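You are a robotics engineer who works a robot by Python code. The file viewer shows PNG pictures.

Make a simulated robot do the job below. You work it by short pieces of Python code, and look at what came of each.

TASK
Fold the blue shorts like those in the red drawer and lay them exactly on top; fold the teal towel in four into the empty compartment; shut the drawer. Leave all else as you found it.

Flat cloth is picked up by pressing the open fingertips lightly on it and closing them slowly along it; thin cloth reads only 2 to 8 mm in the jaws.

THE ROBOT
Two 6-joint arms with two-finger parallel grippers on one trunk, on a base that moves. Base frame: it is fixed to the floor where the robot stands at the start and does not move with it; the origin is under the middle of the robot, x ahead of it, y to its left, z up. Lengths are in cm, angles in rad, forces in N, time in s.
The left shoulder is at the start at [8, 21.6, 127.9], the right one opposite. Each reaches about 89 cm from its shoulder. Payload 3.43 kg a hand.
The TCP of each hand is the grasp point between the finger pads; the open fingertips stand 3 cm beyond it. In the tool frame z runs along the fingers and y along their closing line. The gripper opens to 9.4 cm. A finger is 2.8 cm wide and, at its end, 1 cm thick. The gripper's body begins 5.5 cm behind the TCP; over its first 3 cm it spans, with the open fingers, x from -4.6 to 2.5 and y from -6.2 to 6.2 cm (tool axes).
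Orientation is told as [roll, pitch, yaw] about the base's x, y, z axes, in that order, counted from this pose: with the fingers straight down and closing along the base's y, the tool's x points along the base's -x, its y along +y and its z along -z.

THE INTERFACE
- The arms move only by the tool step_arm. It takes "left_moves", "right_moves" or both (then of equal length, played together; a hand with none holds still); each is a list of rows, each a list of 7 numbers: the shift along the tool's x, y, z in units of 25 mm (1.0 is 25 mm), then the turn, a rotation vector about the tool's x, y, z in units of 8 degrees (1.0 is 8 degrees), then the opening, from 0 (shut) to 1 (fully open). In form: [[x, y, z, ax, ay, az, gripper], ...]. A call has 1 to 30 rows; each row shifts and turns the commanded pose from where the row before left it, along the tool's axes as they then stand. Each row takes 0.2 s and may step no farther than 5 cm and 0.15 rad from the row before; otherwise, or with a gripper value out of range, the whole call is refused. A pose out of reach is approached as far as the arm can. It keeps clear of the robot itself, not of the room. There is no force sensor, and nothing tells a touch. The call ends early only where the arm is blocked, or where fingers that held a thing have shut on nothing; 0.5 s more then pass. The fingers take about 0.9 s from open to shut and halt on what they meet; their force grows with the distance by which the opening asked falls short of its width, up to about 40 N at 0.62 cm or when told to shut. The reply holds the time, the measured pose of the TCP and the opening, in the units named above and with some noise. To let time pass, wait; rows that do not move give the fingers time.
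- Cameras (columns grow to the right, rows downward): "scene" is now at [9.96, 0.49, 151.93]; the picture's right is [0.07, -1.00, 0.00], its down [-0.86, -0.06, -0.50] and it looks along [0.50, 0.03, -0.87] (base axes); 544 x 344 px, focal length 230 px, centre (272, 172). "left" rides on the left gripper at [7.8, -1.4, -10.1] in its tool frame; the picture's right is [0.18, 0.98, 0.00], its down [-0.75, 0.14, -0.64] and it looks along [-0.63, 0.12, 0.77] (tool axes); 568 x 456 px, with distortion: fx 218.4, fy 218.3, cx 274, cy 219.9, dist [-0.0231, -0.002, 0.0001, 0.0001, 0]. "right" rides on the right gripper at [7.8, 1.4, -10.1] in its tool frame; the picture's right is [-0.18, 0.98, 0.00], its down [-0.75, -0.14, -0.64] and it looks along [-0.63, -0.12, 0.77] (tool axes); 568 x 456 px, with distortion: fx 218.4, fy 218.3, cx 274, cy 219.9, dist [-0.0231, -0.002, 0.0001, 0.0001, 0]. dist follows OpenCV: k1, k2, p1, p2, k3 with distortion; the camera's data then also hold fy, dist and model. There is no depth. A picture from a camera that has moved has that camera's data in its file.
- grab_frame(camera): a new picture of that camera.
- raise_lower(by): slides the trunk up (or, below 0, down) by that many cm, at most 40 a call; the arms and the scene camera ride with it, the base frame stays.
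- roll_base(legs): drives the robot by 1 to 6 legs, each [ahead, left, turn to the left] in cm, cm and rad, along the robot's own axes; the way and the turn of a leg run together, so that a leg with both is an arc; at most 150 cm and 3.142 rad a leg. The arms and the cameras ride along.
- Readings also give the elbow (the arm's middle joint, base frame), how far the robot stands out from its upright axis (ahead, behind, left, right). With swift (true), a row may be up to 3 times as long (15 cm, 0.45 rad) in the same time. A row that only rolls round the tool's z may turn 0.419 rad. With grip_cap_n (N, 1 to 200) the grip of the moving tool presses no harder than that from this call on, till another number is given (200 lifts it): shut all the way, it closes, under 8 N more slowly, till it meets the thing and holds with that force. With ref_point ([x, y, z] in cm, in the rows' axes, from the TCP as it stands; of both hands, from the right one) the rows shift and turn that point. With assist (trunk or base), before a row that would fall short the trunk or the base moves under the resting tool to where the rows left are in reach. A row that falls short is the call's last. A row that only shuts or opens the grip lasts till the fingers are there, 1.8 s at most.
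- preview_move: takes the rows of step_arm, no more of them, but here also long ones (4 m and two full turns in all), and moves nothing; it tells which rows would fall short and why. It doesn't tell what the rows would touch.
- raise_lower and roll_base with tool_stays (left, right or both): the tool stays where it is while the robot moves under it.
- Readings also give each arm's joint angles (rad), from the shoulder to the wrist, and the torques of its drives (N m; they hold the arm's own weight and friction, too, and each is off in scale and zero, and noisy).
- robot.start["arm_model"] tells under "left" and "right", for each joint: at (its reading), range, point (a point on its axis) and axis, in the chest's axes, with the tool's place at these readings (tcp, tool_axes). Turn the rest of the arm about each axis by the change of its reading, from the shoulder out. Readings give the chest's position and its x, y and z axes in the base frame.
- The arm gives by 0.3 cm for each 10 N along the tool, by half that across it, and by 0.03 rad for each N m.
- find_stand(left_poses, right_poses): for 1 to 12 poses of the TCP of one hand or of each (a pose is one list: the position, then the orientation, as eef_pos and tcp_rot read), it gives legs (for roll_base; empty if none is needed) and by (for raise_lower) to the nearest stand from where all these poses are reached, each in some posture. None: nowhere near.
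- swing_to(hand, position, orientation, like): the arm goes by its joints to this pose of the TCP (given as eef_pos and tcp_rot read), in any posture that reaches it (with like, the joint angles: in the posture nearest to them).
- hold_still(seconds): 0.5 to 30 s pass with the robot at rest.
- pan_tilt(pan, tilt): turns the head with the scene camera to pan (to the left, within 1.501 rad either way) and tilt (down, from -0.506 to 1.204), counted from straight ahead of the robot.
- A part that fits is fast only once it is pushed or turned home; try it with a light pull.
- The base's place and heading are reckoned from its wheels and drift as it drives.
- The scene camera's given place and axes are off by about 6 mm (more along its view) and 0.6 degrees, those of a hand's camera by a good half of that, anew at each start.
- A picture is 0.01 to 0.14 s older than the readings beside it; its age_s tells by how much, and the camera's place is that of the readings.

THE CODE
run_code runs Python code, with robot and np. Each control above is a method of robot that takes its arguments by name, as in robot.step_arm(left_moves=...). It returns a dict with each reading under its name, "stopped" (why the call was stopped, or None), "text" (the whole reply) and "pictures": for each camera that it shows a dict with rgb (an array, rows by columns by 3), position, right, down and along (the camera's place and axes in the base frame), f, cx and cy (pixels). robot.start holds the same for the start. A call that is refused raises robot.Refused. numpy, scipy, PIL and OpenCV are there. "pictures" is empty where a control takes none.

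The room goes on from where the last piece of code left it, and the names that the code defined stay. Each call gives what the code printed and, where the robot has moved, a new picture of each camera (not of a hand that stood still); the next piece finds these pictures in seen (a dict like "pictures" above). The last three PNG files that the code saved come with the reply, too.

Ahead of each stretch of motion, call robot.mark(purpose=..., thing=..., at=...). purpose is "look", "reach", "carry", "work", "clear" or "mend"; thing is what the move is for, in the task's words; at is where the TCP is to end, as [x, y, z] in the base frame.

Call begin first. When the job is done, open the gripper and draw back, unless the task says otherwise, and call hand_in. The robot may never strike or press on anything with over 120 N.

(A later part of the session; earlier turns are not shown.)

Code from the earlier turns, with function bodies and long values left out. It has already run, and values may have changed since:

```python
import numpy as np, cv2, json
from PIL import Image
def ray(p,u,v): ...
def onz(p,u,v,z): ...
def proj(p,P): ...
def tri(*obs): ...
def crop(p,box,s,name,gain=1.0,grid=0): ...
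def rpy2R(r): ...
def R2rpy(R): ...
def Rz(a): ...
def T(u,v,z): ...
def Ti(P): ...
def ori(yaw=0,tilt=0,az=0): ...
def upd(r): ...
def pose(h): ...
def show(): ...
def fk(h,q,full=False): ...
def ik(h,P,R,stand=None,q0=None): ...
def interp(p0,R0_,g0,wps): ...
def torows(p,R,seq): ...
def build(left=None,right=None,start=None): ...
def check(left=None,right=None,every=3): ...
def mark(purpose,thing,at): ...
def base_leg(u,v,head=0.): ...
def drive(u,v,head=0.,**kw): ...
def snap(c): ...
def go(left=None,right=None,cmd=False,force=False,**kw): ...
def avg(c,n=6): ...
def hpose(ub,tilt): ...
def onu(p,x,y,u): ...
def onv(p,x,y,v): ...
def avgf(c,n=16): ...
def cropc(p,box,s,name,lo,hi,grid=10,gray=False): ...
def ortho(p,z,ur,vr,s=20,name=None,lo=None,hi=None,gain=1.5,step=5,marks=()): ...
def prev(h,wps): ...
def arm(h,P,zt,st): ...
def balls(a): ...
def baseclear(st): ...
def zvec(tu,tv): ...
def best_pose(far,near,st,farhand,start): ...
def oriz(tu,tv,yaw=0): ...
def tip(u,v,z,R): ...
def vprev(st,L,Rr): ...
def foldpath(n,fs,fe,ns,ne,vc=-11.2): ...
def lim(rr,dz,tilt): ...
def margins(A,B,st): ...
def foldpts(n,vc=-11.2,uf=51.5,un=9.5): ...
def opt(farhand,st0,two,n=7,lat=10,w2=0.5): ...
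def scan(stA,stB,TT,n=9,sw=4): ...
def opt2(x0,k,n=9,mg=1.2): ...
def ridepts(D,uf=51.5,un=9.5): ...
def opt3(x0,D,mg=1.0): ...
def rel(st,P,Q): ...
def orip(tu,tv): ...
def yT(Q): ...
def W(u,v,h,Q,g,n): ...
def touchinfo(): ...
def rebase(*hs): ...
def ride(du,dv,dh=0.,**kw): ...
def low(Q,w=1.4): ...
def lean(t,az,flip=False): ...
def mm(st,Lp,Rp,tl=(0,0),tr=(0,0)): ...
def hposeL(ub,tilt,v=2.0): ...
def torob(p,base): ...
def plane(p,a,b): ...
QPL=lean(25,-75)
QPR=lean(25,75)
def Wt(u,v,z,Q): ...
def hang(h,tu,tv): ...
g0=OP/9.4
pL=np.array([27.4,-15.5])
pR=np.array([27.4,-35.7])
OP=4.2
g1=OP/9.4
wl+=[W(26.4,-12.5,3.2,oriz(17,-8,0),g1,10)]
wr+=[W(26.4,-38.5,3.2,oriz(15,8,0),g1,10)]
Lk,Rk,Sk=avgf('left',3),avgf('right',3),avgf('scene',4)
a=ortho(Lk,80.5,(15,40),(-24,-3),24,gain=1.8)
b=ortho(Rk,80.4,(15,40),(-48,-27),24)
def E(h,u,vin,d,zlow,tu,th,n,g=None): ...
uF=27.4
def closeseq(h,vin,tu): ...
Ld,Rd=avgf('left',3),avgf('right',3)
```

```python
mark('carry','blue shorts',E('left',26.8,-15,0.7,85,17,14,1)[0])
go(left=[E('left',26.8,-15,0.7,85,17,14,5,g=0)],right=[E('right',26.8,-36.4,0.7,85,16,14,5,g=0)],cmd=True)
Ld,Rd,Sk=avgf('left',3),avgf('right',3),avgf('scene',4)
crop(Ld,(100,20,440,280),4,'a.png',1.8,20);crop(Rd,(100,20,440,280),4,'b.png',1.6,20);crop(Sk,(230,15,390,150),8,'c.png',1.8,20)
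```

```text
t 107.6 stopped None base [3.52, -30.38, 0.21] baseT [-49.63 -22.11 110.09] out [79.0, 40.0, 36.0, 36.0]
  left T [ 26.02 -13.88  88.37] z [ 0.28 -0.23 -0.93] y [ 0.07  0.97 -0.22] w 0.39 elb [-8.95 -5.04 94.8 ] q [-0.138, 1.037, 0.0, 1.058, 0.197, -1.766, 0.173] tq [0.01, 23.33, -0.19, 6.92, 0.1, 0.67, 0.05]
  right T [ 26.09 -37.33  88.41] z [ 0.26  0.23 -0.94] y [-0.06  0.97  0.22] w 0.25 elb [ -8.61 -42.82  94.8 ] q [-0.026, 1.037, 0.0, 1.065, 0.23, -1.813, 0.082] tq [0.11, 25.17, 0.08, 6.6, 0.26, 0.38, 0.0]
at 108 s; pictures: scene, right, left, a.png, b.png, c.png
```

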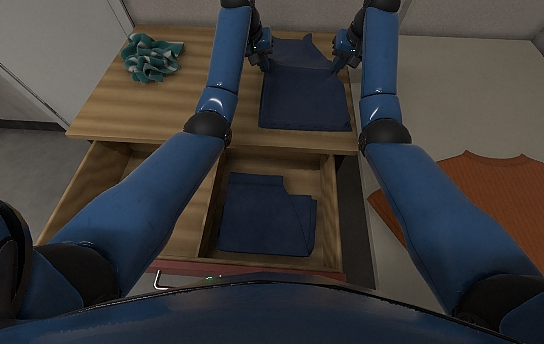

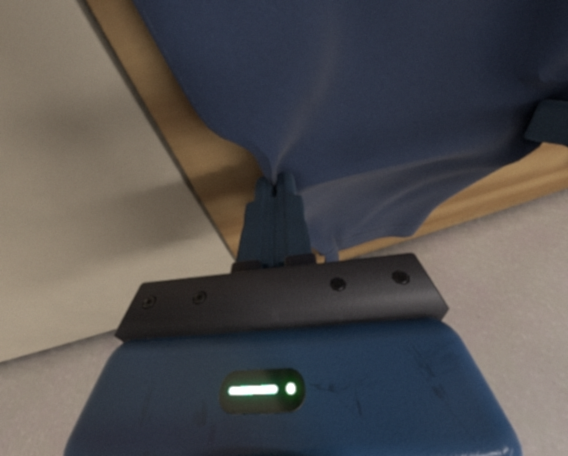

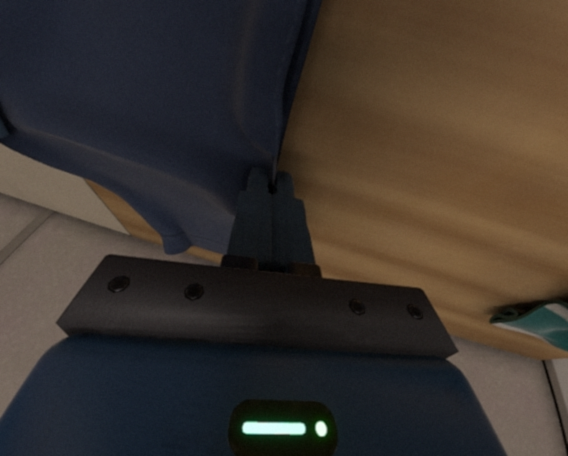

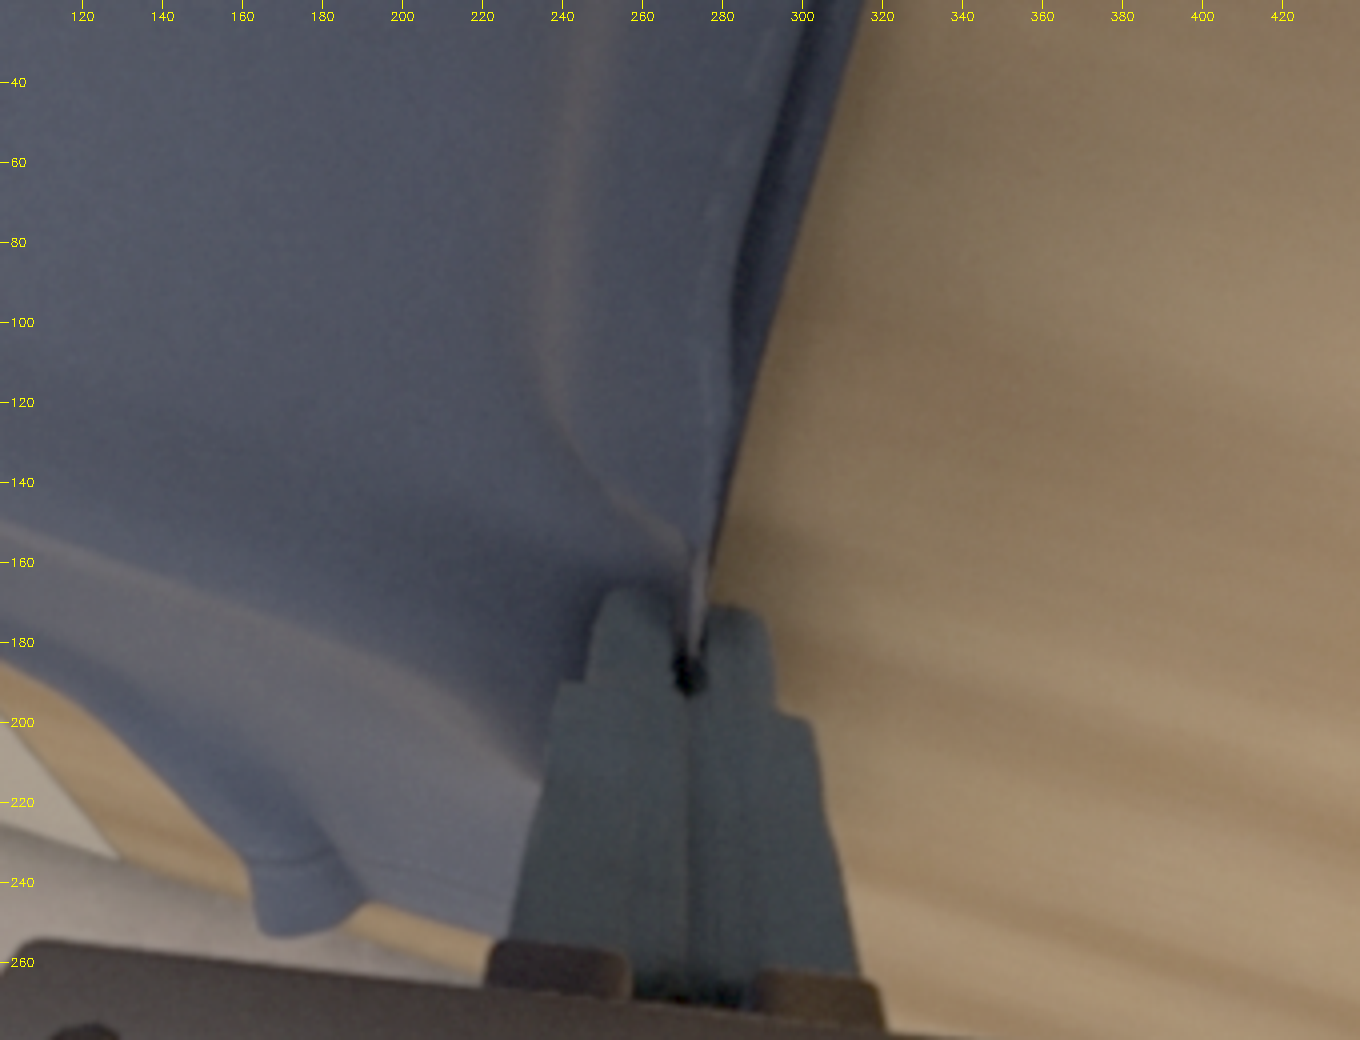

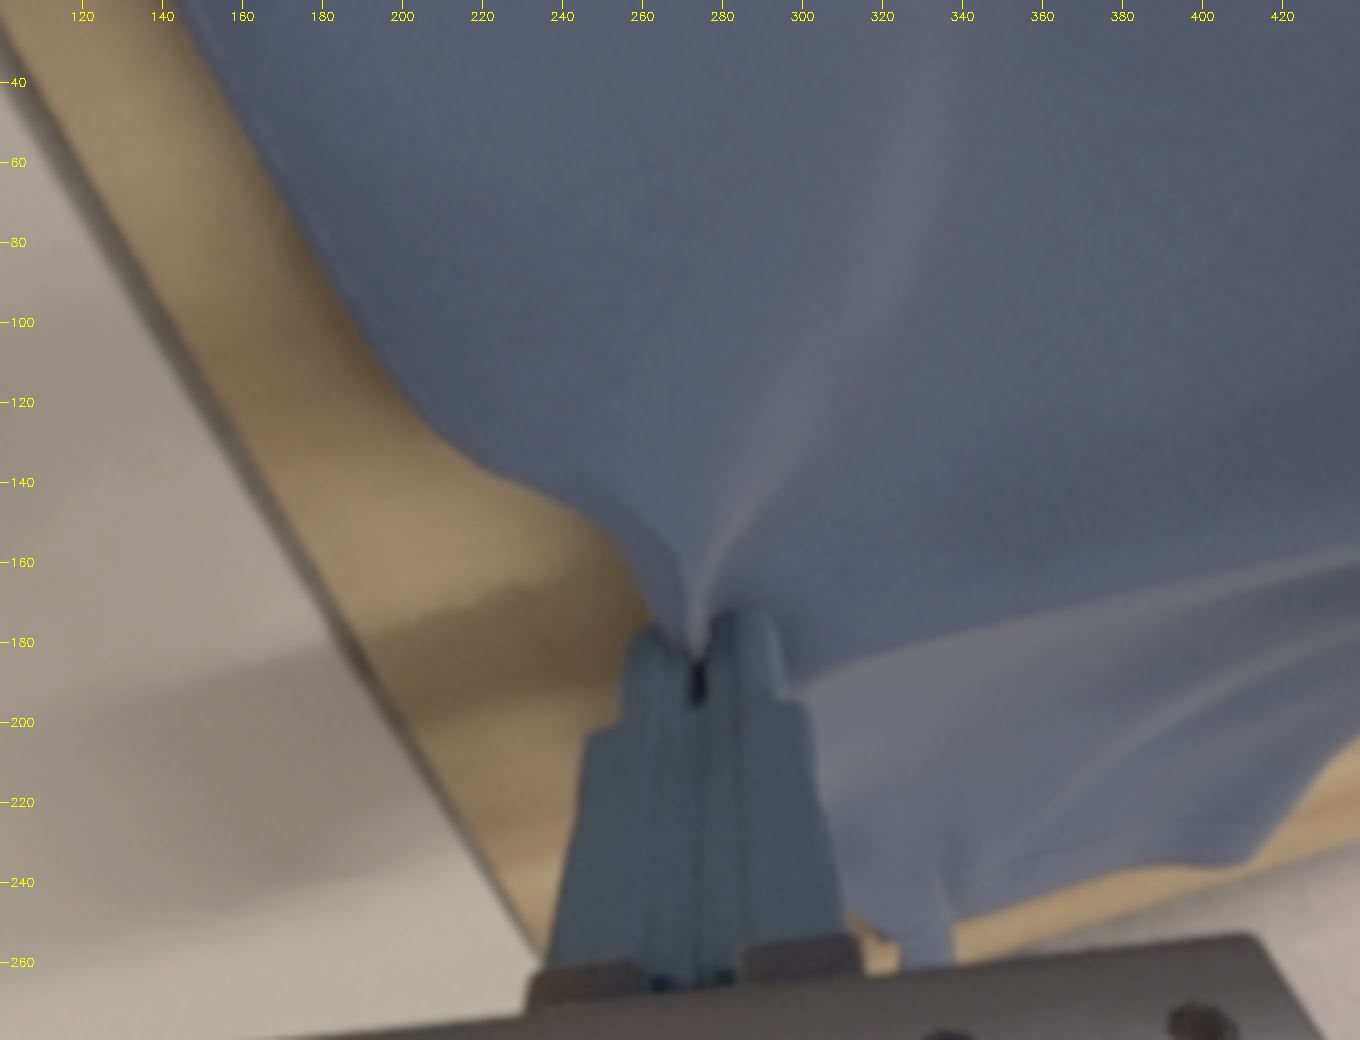

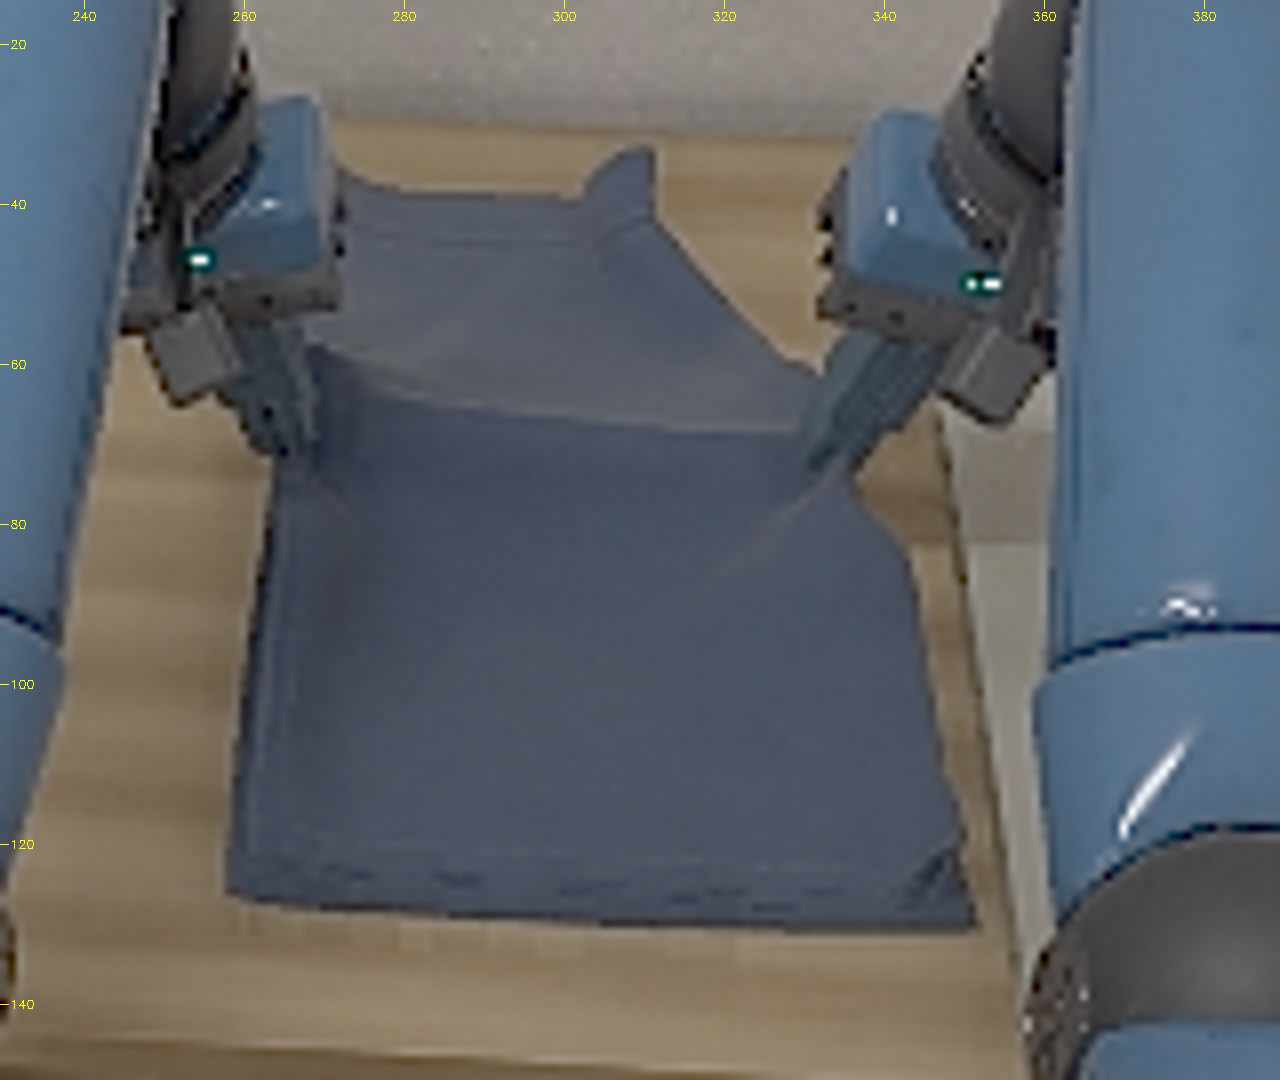

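```python
a=Rd['rgb'].copy()
for u,v in[(12,-41.9),(16,-41.6),(20,-41.3),(23,-40.8),(25,-39.3),(27.4,-39.3),(30,-39),(33,-38.3),(27.4,-36.5),(25,-37)]:
    x,y=proj(Rd,T(u,v,80.3))[0];cv2.circle(a,(int(round(x)),int(round(y))),1,(0,255,0),-1)
crop(a,(60,0,400,280),4,'b.png',1.7,20)
print(Ti(Rd['position']))
```

```text
[ 15.91 -38.36  96.09]
at 108 s; pictures: b.png
```

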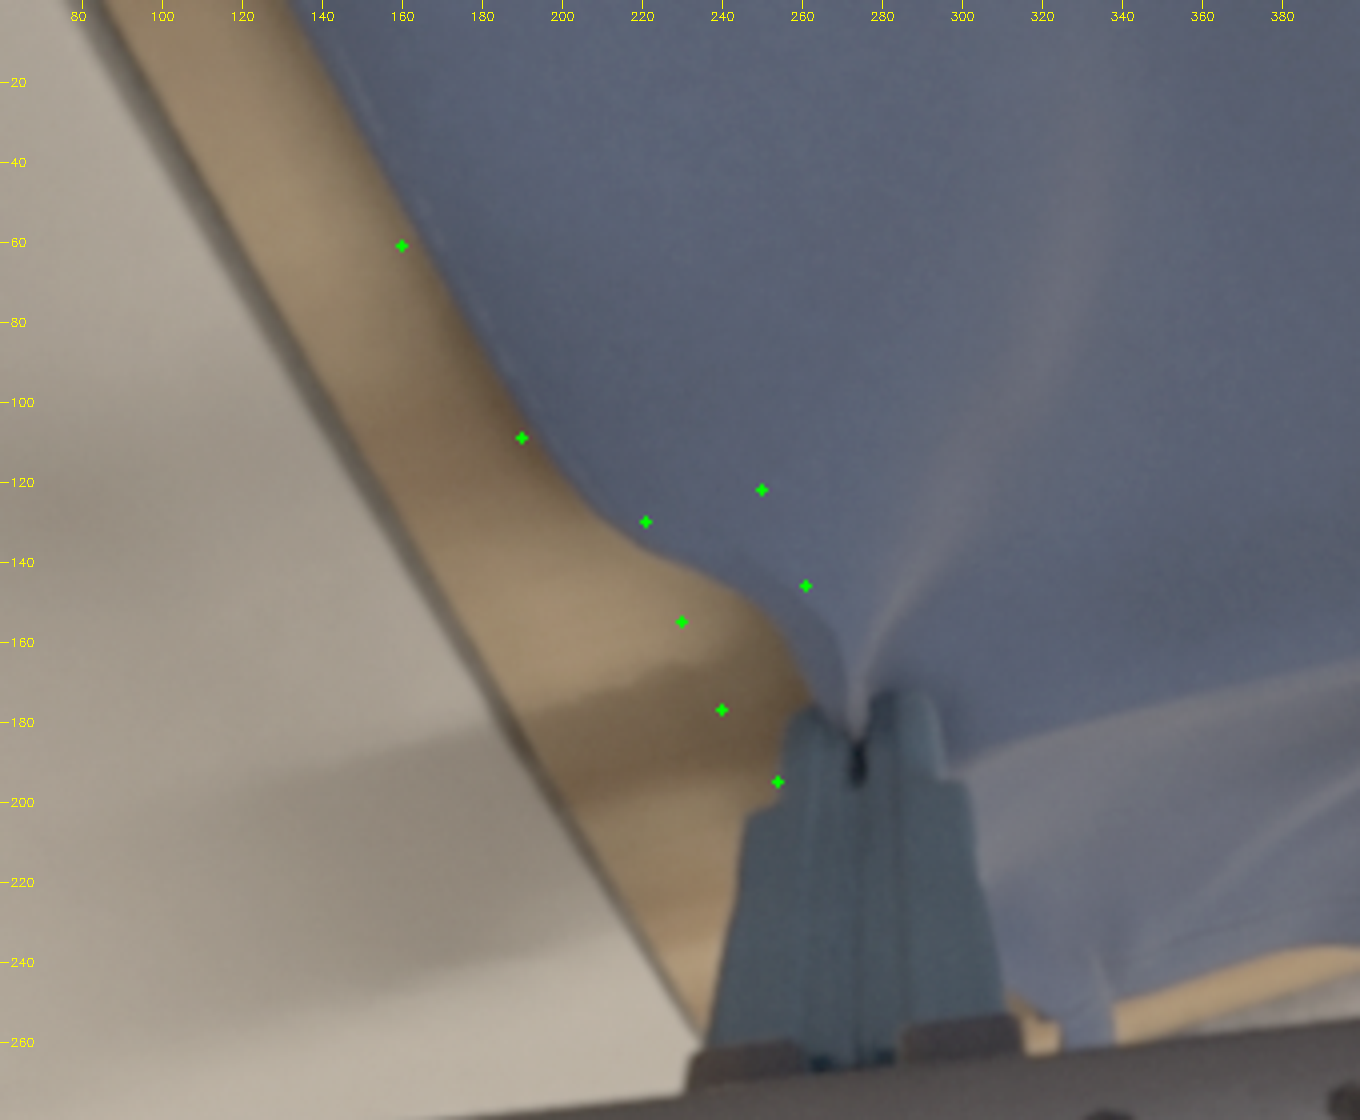

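```python
go(left=[E('left',26.5,-15,0.7,90.5,22,18,5,g=0)],right=[E('right',26.5,-36.4,0.7,90.5,22,24,5,g=0)],cmd=True)
Ld,Rd,Sk=avgf('left',3),avgf('right',3),avgf('scene',4)
crop(Rd,(40,0,440,280),3.5,'b.png',1.7,20);crop(Sk,(230,15,390,150),8,'c.png',1.8,20)
```

```text
t 109.2 stopped None base [3.52, -30.38, 0.21] baseT [-49.62 -22.1  110.09] out [78.0, 40.0, 36.0, 36.0]
  left T [ 25.46 -13.63  93.88] z [ 0.36 -0.29 -0.89] y [ 0.11  0.96 -0.27] w 0.39 elb [-8.73 -4.47 95.  ] q [-0.119, 1.042, 0.0, 1.21, 0.26, -1.827, 0.178] tq [-0.01, 22.94, 0.04, 6.8, 0.18, 0.67, 0.05]
  right T [ 25.53 -37.79  93.92] z [ 0.35  0.38 -0.85] y [-0.15  0.92  0.36] w 0.25 elb [ -8.71 -44.74  94.5 ] q [0.033, 1.028, 0.0, 1.218, 0.424, -1.847, 0.089] tq [-0.16, 24.6, 0.24, 6.6, 0.31, 0.61, -0.03]
at 110 s; pictures: scene, right, left, b.png, c.png
```

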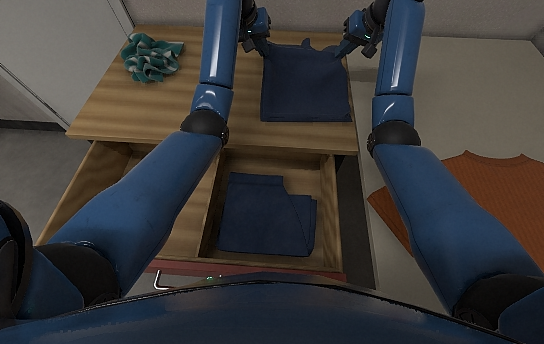

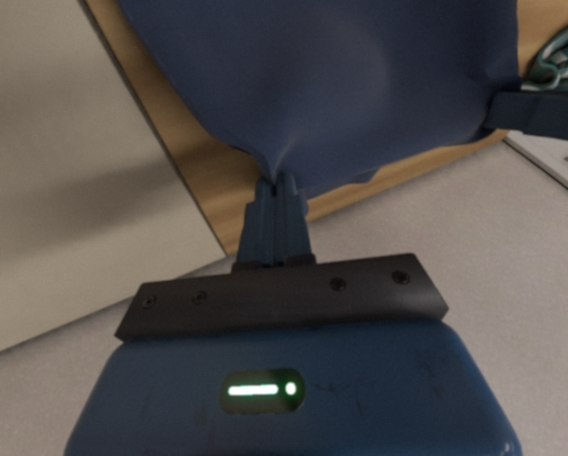

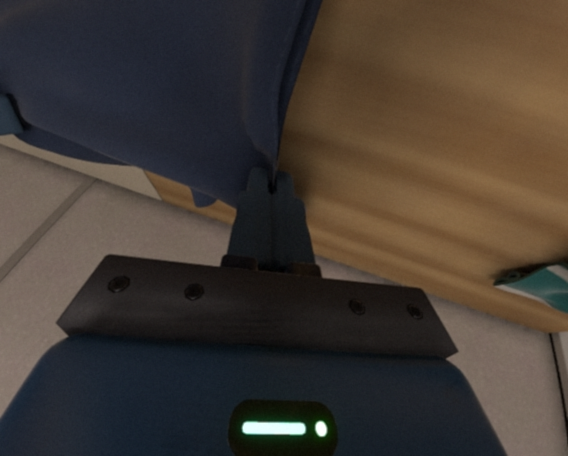

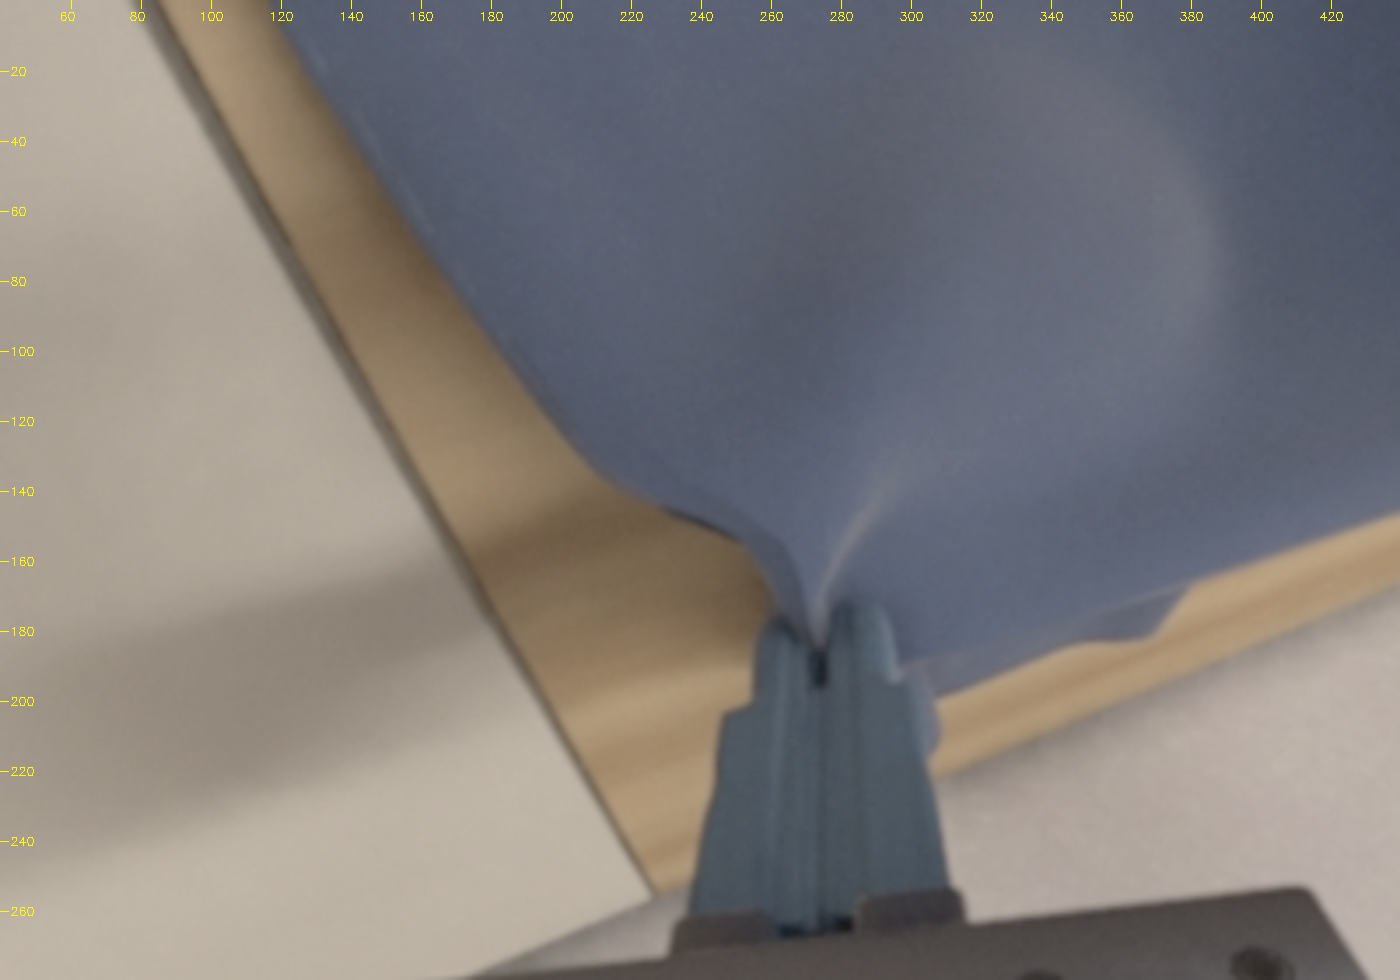

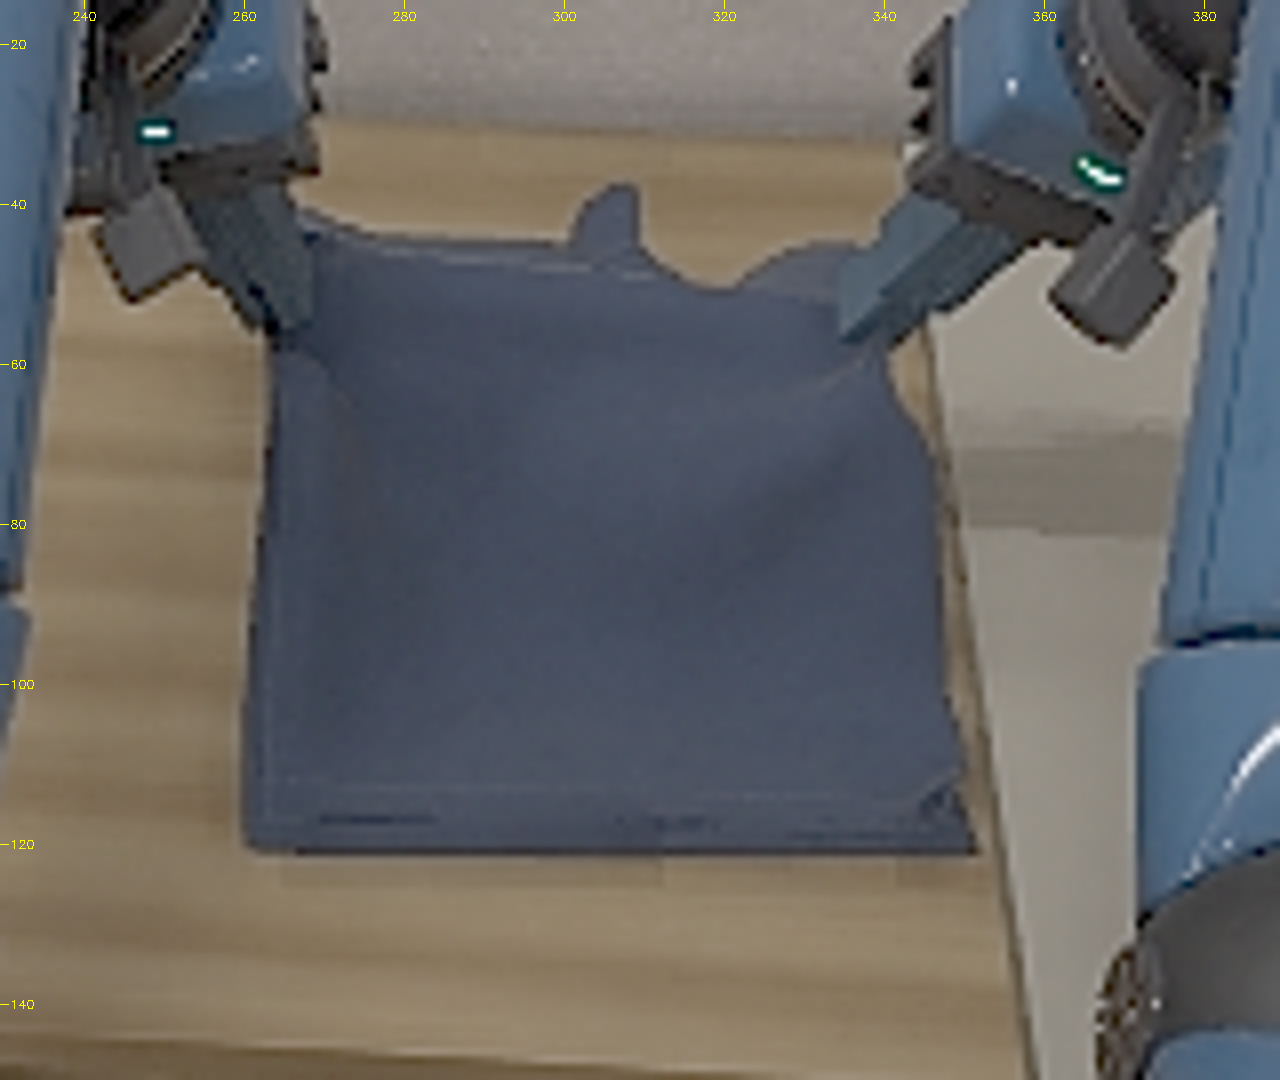

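```python
mark('carry','blue shorts',T(16,-7,119))
r=upd(robot.raise_lower(by=26));print(r['stopped'])
ride(-10.4,7.4)
Ld,Rd,Sk=avgf('left',3),avgf('right',3),avgf('scene',4)
crop(Sk,(190,0,420,270),4,'c.png',1.8,20)
```

```text
None
t 115.1 stopped None base [-8.28, -25.93, 0.211] baseT [-60.09 -14.52 136.12] out [78.0, 37.0, 34.0, 37.0]
  left T [ 15.    -6.09 119.92] z [ 0.36 -0.29 -0.89] y [ 0.11  0.96 -0.27] w 0.39 elb [-19.11   3.02 121.  ] q [-0.12, 1.04, 0.0, 1.21, 0.258, -1.826, 0.18] tq [0.27, 22.56, -0.18, 6.97, 0.24, 0.75, 0.02]
  right T [ 15.06 -30.13 120.02] z [ 0.35  0.38 -0.86] y [-0.15  0.92  0.35] w 0.25 elb [-19.09 -37.25 120.6 ] q [0.033, 1.028, 0.0, 1.218, 0.422, -1.847, 0.089] tq [0.39, 25.01, 0.05, 6.56, 0.41, 0.56, 0.01]
at 116 s; pictures: scene, right, left, c.png
```

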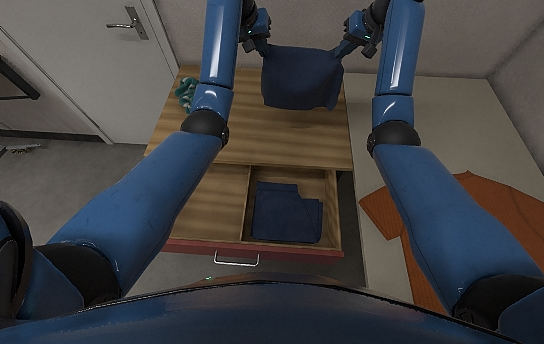

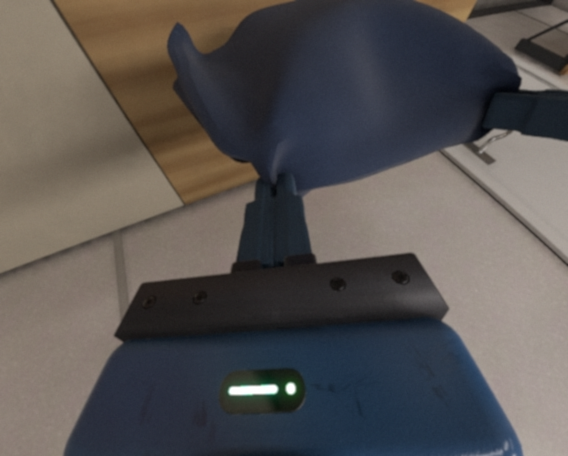

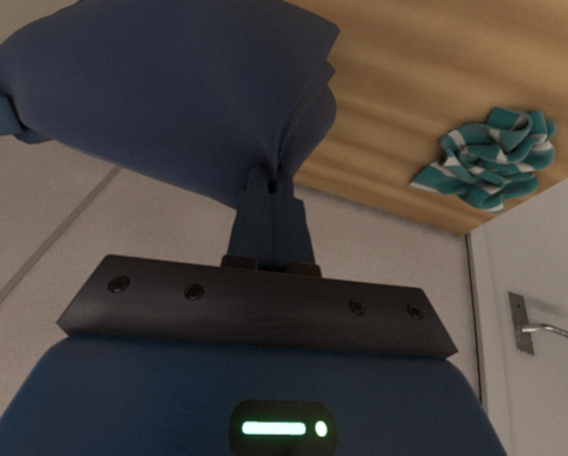

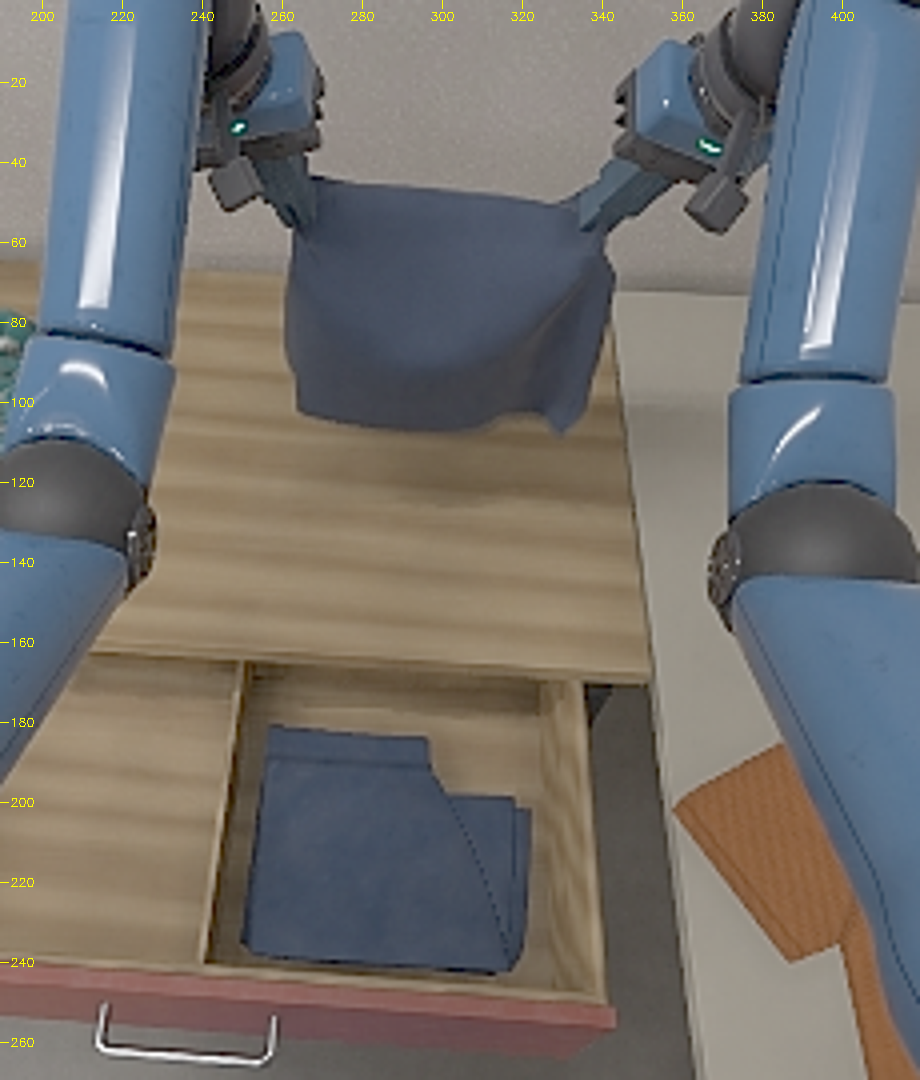

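```python
crop(Ld,(0,0,400,260),3.5,'a.png',1.9,20);crop(Rd,(130,0,530,260),3.5,'b.png',1.7,20)
X,e=tri((Ld,339,28),(Sk,264,103));print('hem L',Ti(X),e)
X,e=tri((Rd,178,22),(Sk,330,108.5));print('hem R',Ti(X),e)
for h in('left','right'):
    p,R=pose(h);print(h,Ti(p+3*R[:,2]))
a=ortho(Sk,64.5,(-42,8),(-42,12),14);b=ortho(Sk,80.05,(-42,8),(-46,8),14)
Image.fromarray(np.hstack([a,b])).save('c.png')
for z in(63,64,65,66): print(z,[Ti(onz(Sk,*q,z))[:2] for q in[(257,180.7),(296.5,184),(250.5,235.5),(254,238),(317,242.5),(322,202)]])
```

```text
hem L [ 12.33  -6.93 100.91] [0.12, 0.12]
hem R [ 11.82 -30.6  100.28] [0.1, 0.1]
left [ 16.08  -6.97 117.26]
right [ 16.11 -28.98 117.45]
63 [array([ 0.39, -3.38]), array([ -0.04, -22.22]), array([-25.71,  -3.33]), array([-26.65,  -4.92]), array([-26.63, -31.18]), array([ -8.37, -33.92])]
64 [array([-0.13, -3.49]), array([ -0.55, -22.13]), array([-25.96,  -3.44]), array([-26.89,  -5.01]), array([-26.88, -31.  ]), array([ -8.8 , -33.72])]
65 [array([-0.65, -3.6 ]), array([ -1.07, -22.05]), array([-26.22,  -3.55]), array([-27.13,  -5.11]), array([-27.12, -30.83]), array([ -9.23, -33.51])]
66 [array([-1.16, -3.71]), array([ -1.58, -21.97]), array([-26.47,  -3.67]), array([-27.37,  -5.2 ]), array([-27.36, -30.65]), array([ -9.66, -33.31])]
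at 116 s; pictures: a.png, b.png, c.png
```

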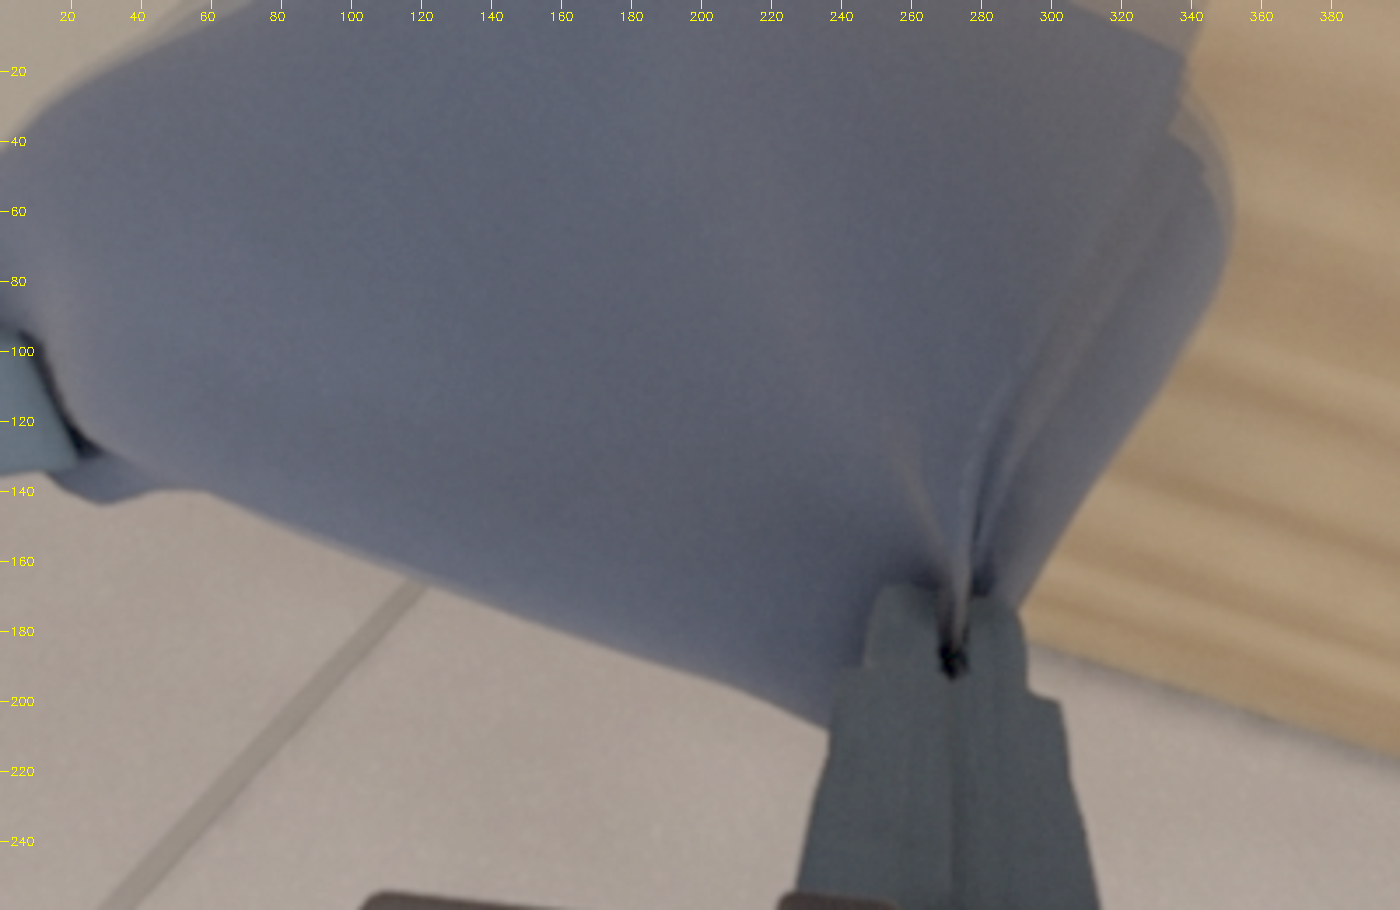

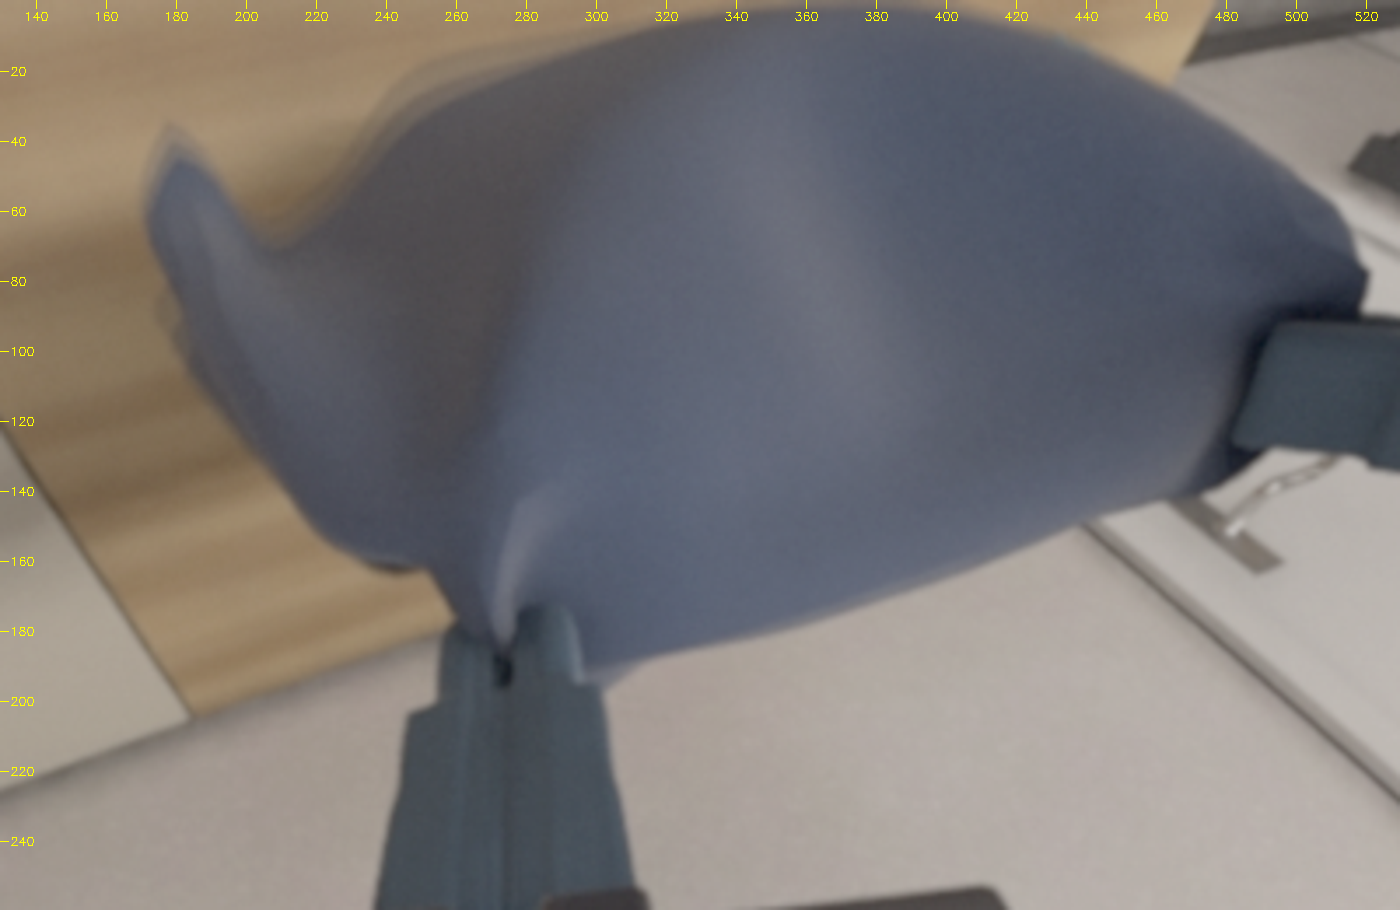

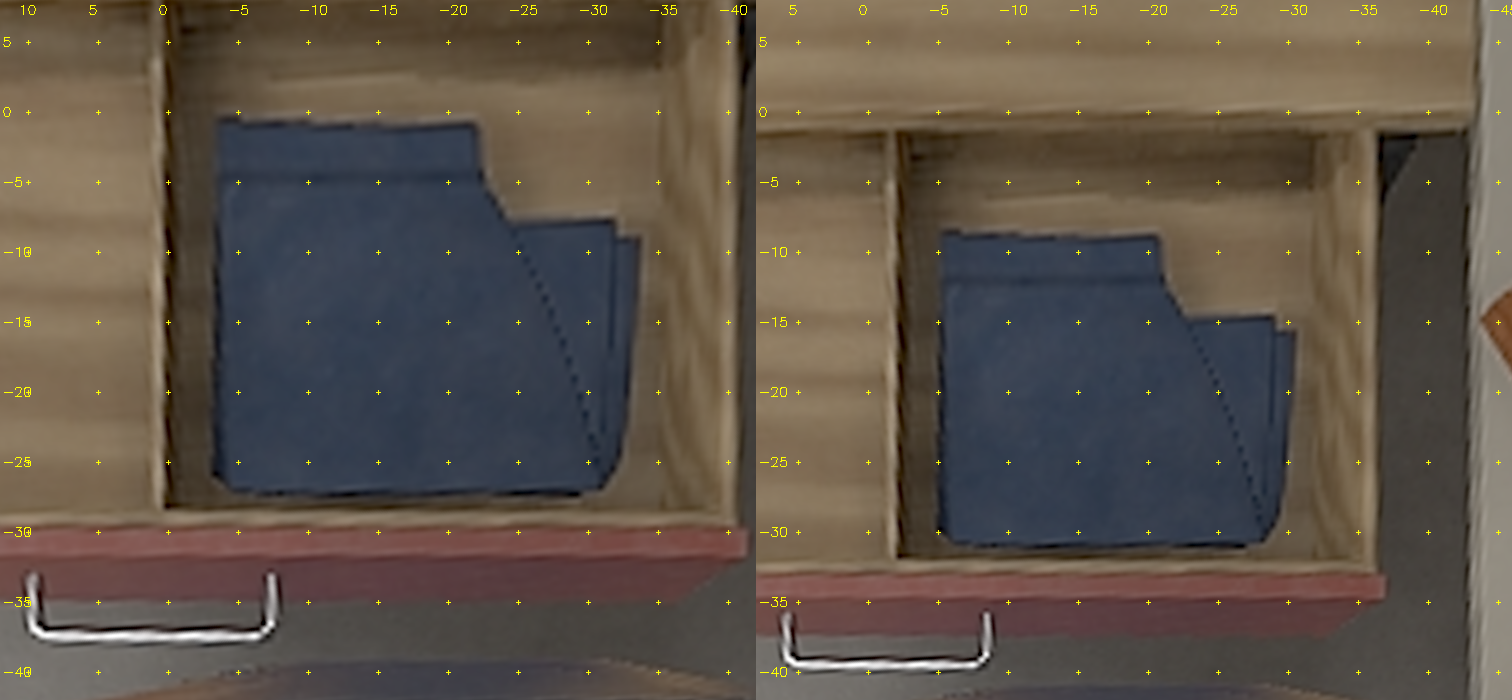

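```python
from scipy.interpolate import PchipInterpolator
def smooth(keys,n,ease=(True,True),wts=None):
    """keys: rows of numbers, first three a position; returns n samples at eased constant speed"""
    K=np.array(keys,float)
    d=np.linalg.norm(np.diff(K[:,:3],axis=0),axis=1) if wts is None else np.array(wts,float)
    s=np.r_[0,np.cumsum(d)];f=PchipInterpolator(s/s[-1],K)
    v=np.ones(n);m=max(1,min(3,n//3))
    if ease[0]: v[:m]=np.arange(1,m+1)/(m+1)
    if ease[1]: v[-m:]=np.arange(m,0,-1)/(m+1)
    return f(np.cumsum(v)/v.sum())
def both(keys,n,g=0,**kw):
    """keys: (u,v_left,z,v_right,tilt,lean_l,lean_r) of the fingertips"""
    L=[];Rr=[]
    for u,vl,z,vr,t,ll,lr in smooth(keys,n,**kw):
        Q=oriz(t,-ll,0);L.append((tip(u,vl,z,Q),Q,g,1));Q=oriz(t,lr,0);Rr.append((tip(u,vr,z,Q),Q,g,1))
    return L,Rr
for h in('left','right'):
    p,R=pose(h);print(h,proj(Sk,p+3*R[:,2]))
K0=(16.1,-7.0,117.3,-29.0,22,18,24)
wl,wr=both([K0,(6,-7.0,112,-29.3,26,17,20),(-1.5,-7.2,107,-29.6,28,16,17),(-2.5,-7.4,100,-29.8,28,15,15),(-1.0,-7.6,92.5,-30.0,28,14,14)],20)
mark('carry','blue shorts',wl[-1][0])
go(left=wl,right=wr,cmd=True)
import time;time.sleep(2)
Ld,Rd,Sk=avgf('left',2),avgf('right',2),avgf('scene',3)
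crop(Sk,(200,100,400,280),6,'c.png',1.8,20)
```

```text
left [[263.99  53.59]]
right [[336.59  56.11]]
t 120.8 stopped None base [-8.24, -25.95, 0.211] baseT [-59.95 -14.65 136.12] out [60.0, 37.0, 34.0, 37.0]
  left T [-2.39 -7.   95.09] z [ 0.45 -0.22 -0.86] y [ 0.1   0.98 -0.19] w 0.39 elb [-40.81   4.31 101.6 ] q [-0.232, 0.218, 0.0, 1.829, 0.105, -1.531, 0.197] tq [1.17, 12.26, -0.39, 7.9, 0.08, 0.88, -0.06]
  right T [ -2.29 -30.77  95.02] z [ 0.45  0.22 -0.86] y [-0.1   0.98  0.19] w 0.22 elb [-41.49 -35.91 101.3 ] q [-0.023, 0.192, 0.0, 1.864, 0.211, -1.566, 0.023] tq [0.02, 13.72, 0.18, 7.19, 0.21, 0.56, -0.05]
at 123 s; pictures: scene, right, left, c.png
```

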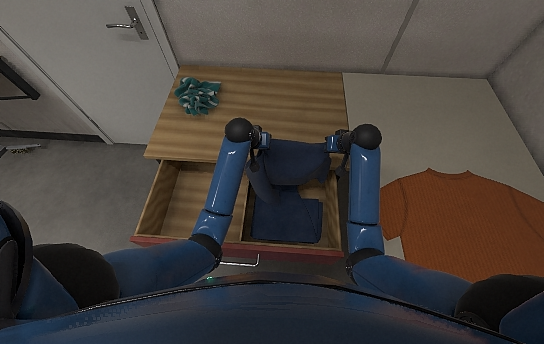

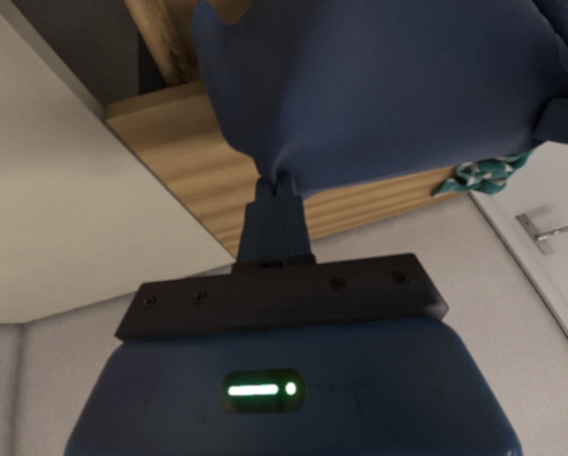

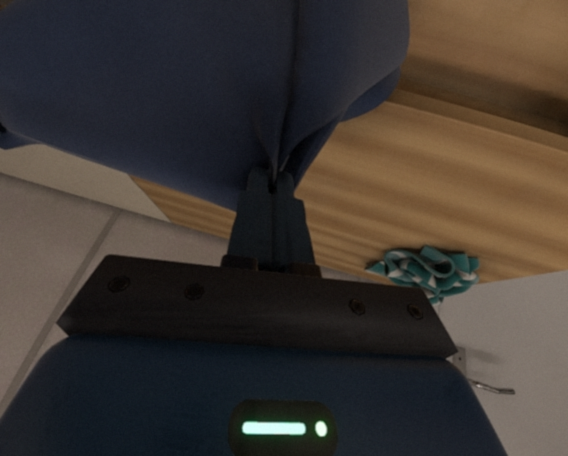

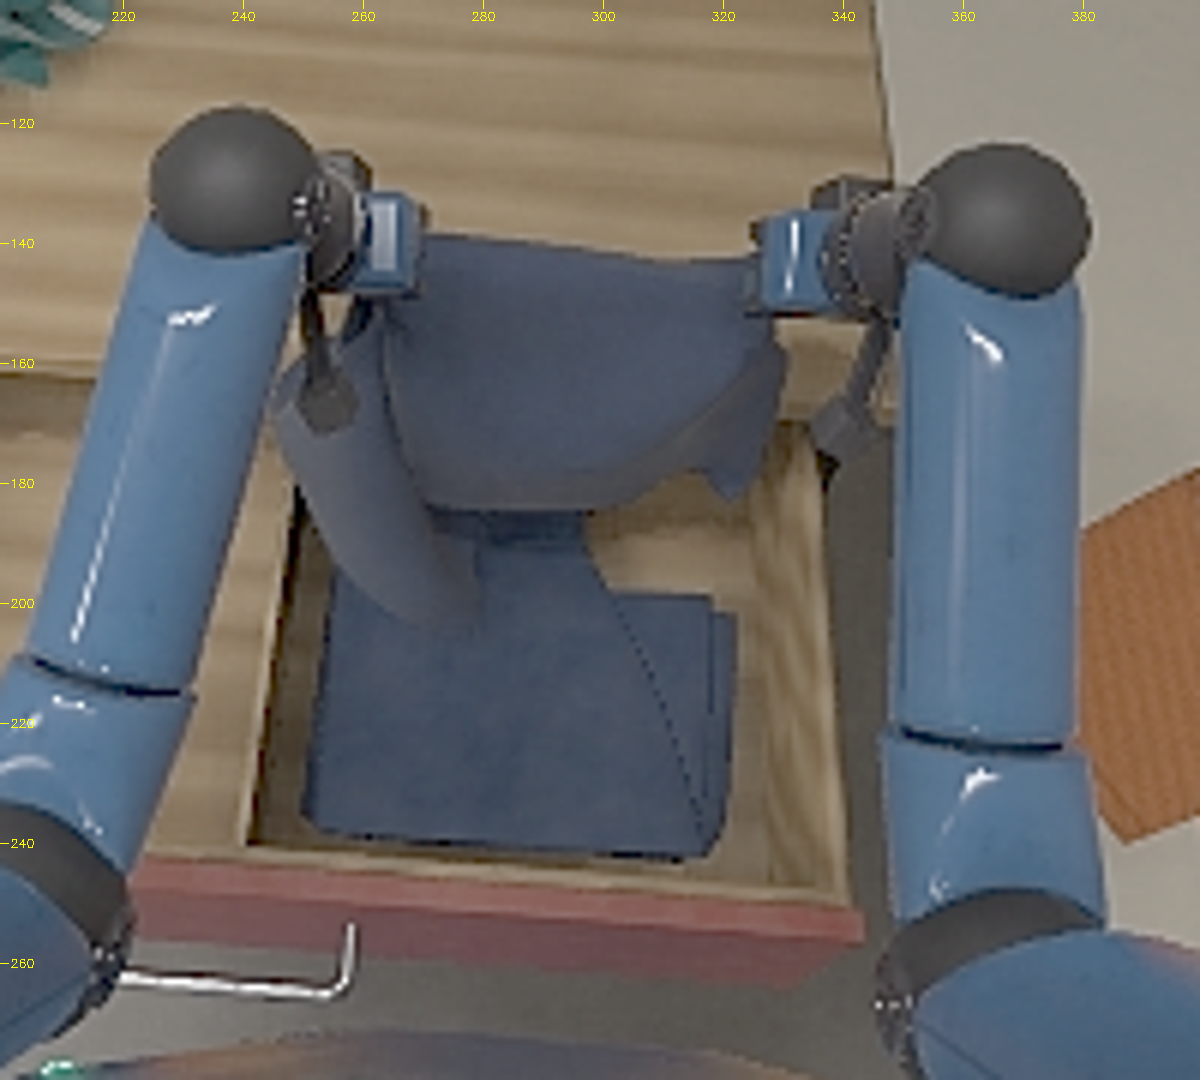

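```python
wl,wr=both([(-1.0,-7.6,92.5,-30.0,28,14,14),(-4,-7,104,-29,32,14,14),(-3,-5,116,-27,42,14,14),(8,-3,120,-25,42,14,14),(20,-1,120,-23,42,14,14)],22)
mark('mend','blue shorts',wl[-1][0])
go(left=wl,right=wr,cmd=True)
time.sleep(2.5)
Ld,Rd,Sk=avgf('left',1),avgf('right',1),avgf('scene',1)
crop(Sk,(170,0,400,280),4,'c.png',1.8,20)
```

```text
Traceback (most recent call last):
  File "code66", line 4, in <module>
    go(left=wl,right=wr,cmd=True)
    ~~^^^^^^^^^^^^^^^^^^^^^^^^^^^
  File "code7", line 10, in go
    if 'every row is in reach' not in t: raise RuntimeError(t)
                                         ^^^^^^^^^^^^^^^^^^^^^
RuntimeError: right hand would fall short: row 12 (row 12: joint 5 at its end (1 is at the shoulder); short by 0.9 cm and 0.0 rad; another posture of the arm reaches the last pose; with assist the robot looks for a place from which the rows are in reach)
at 123 s; pictures: scene
```

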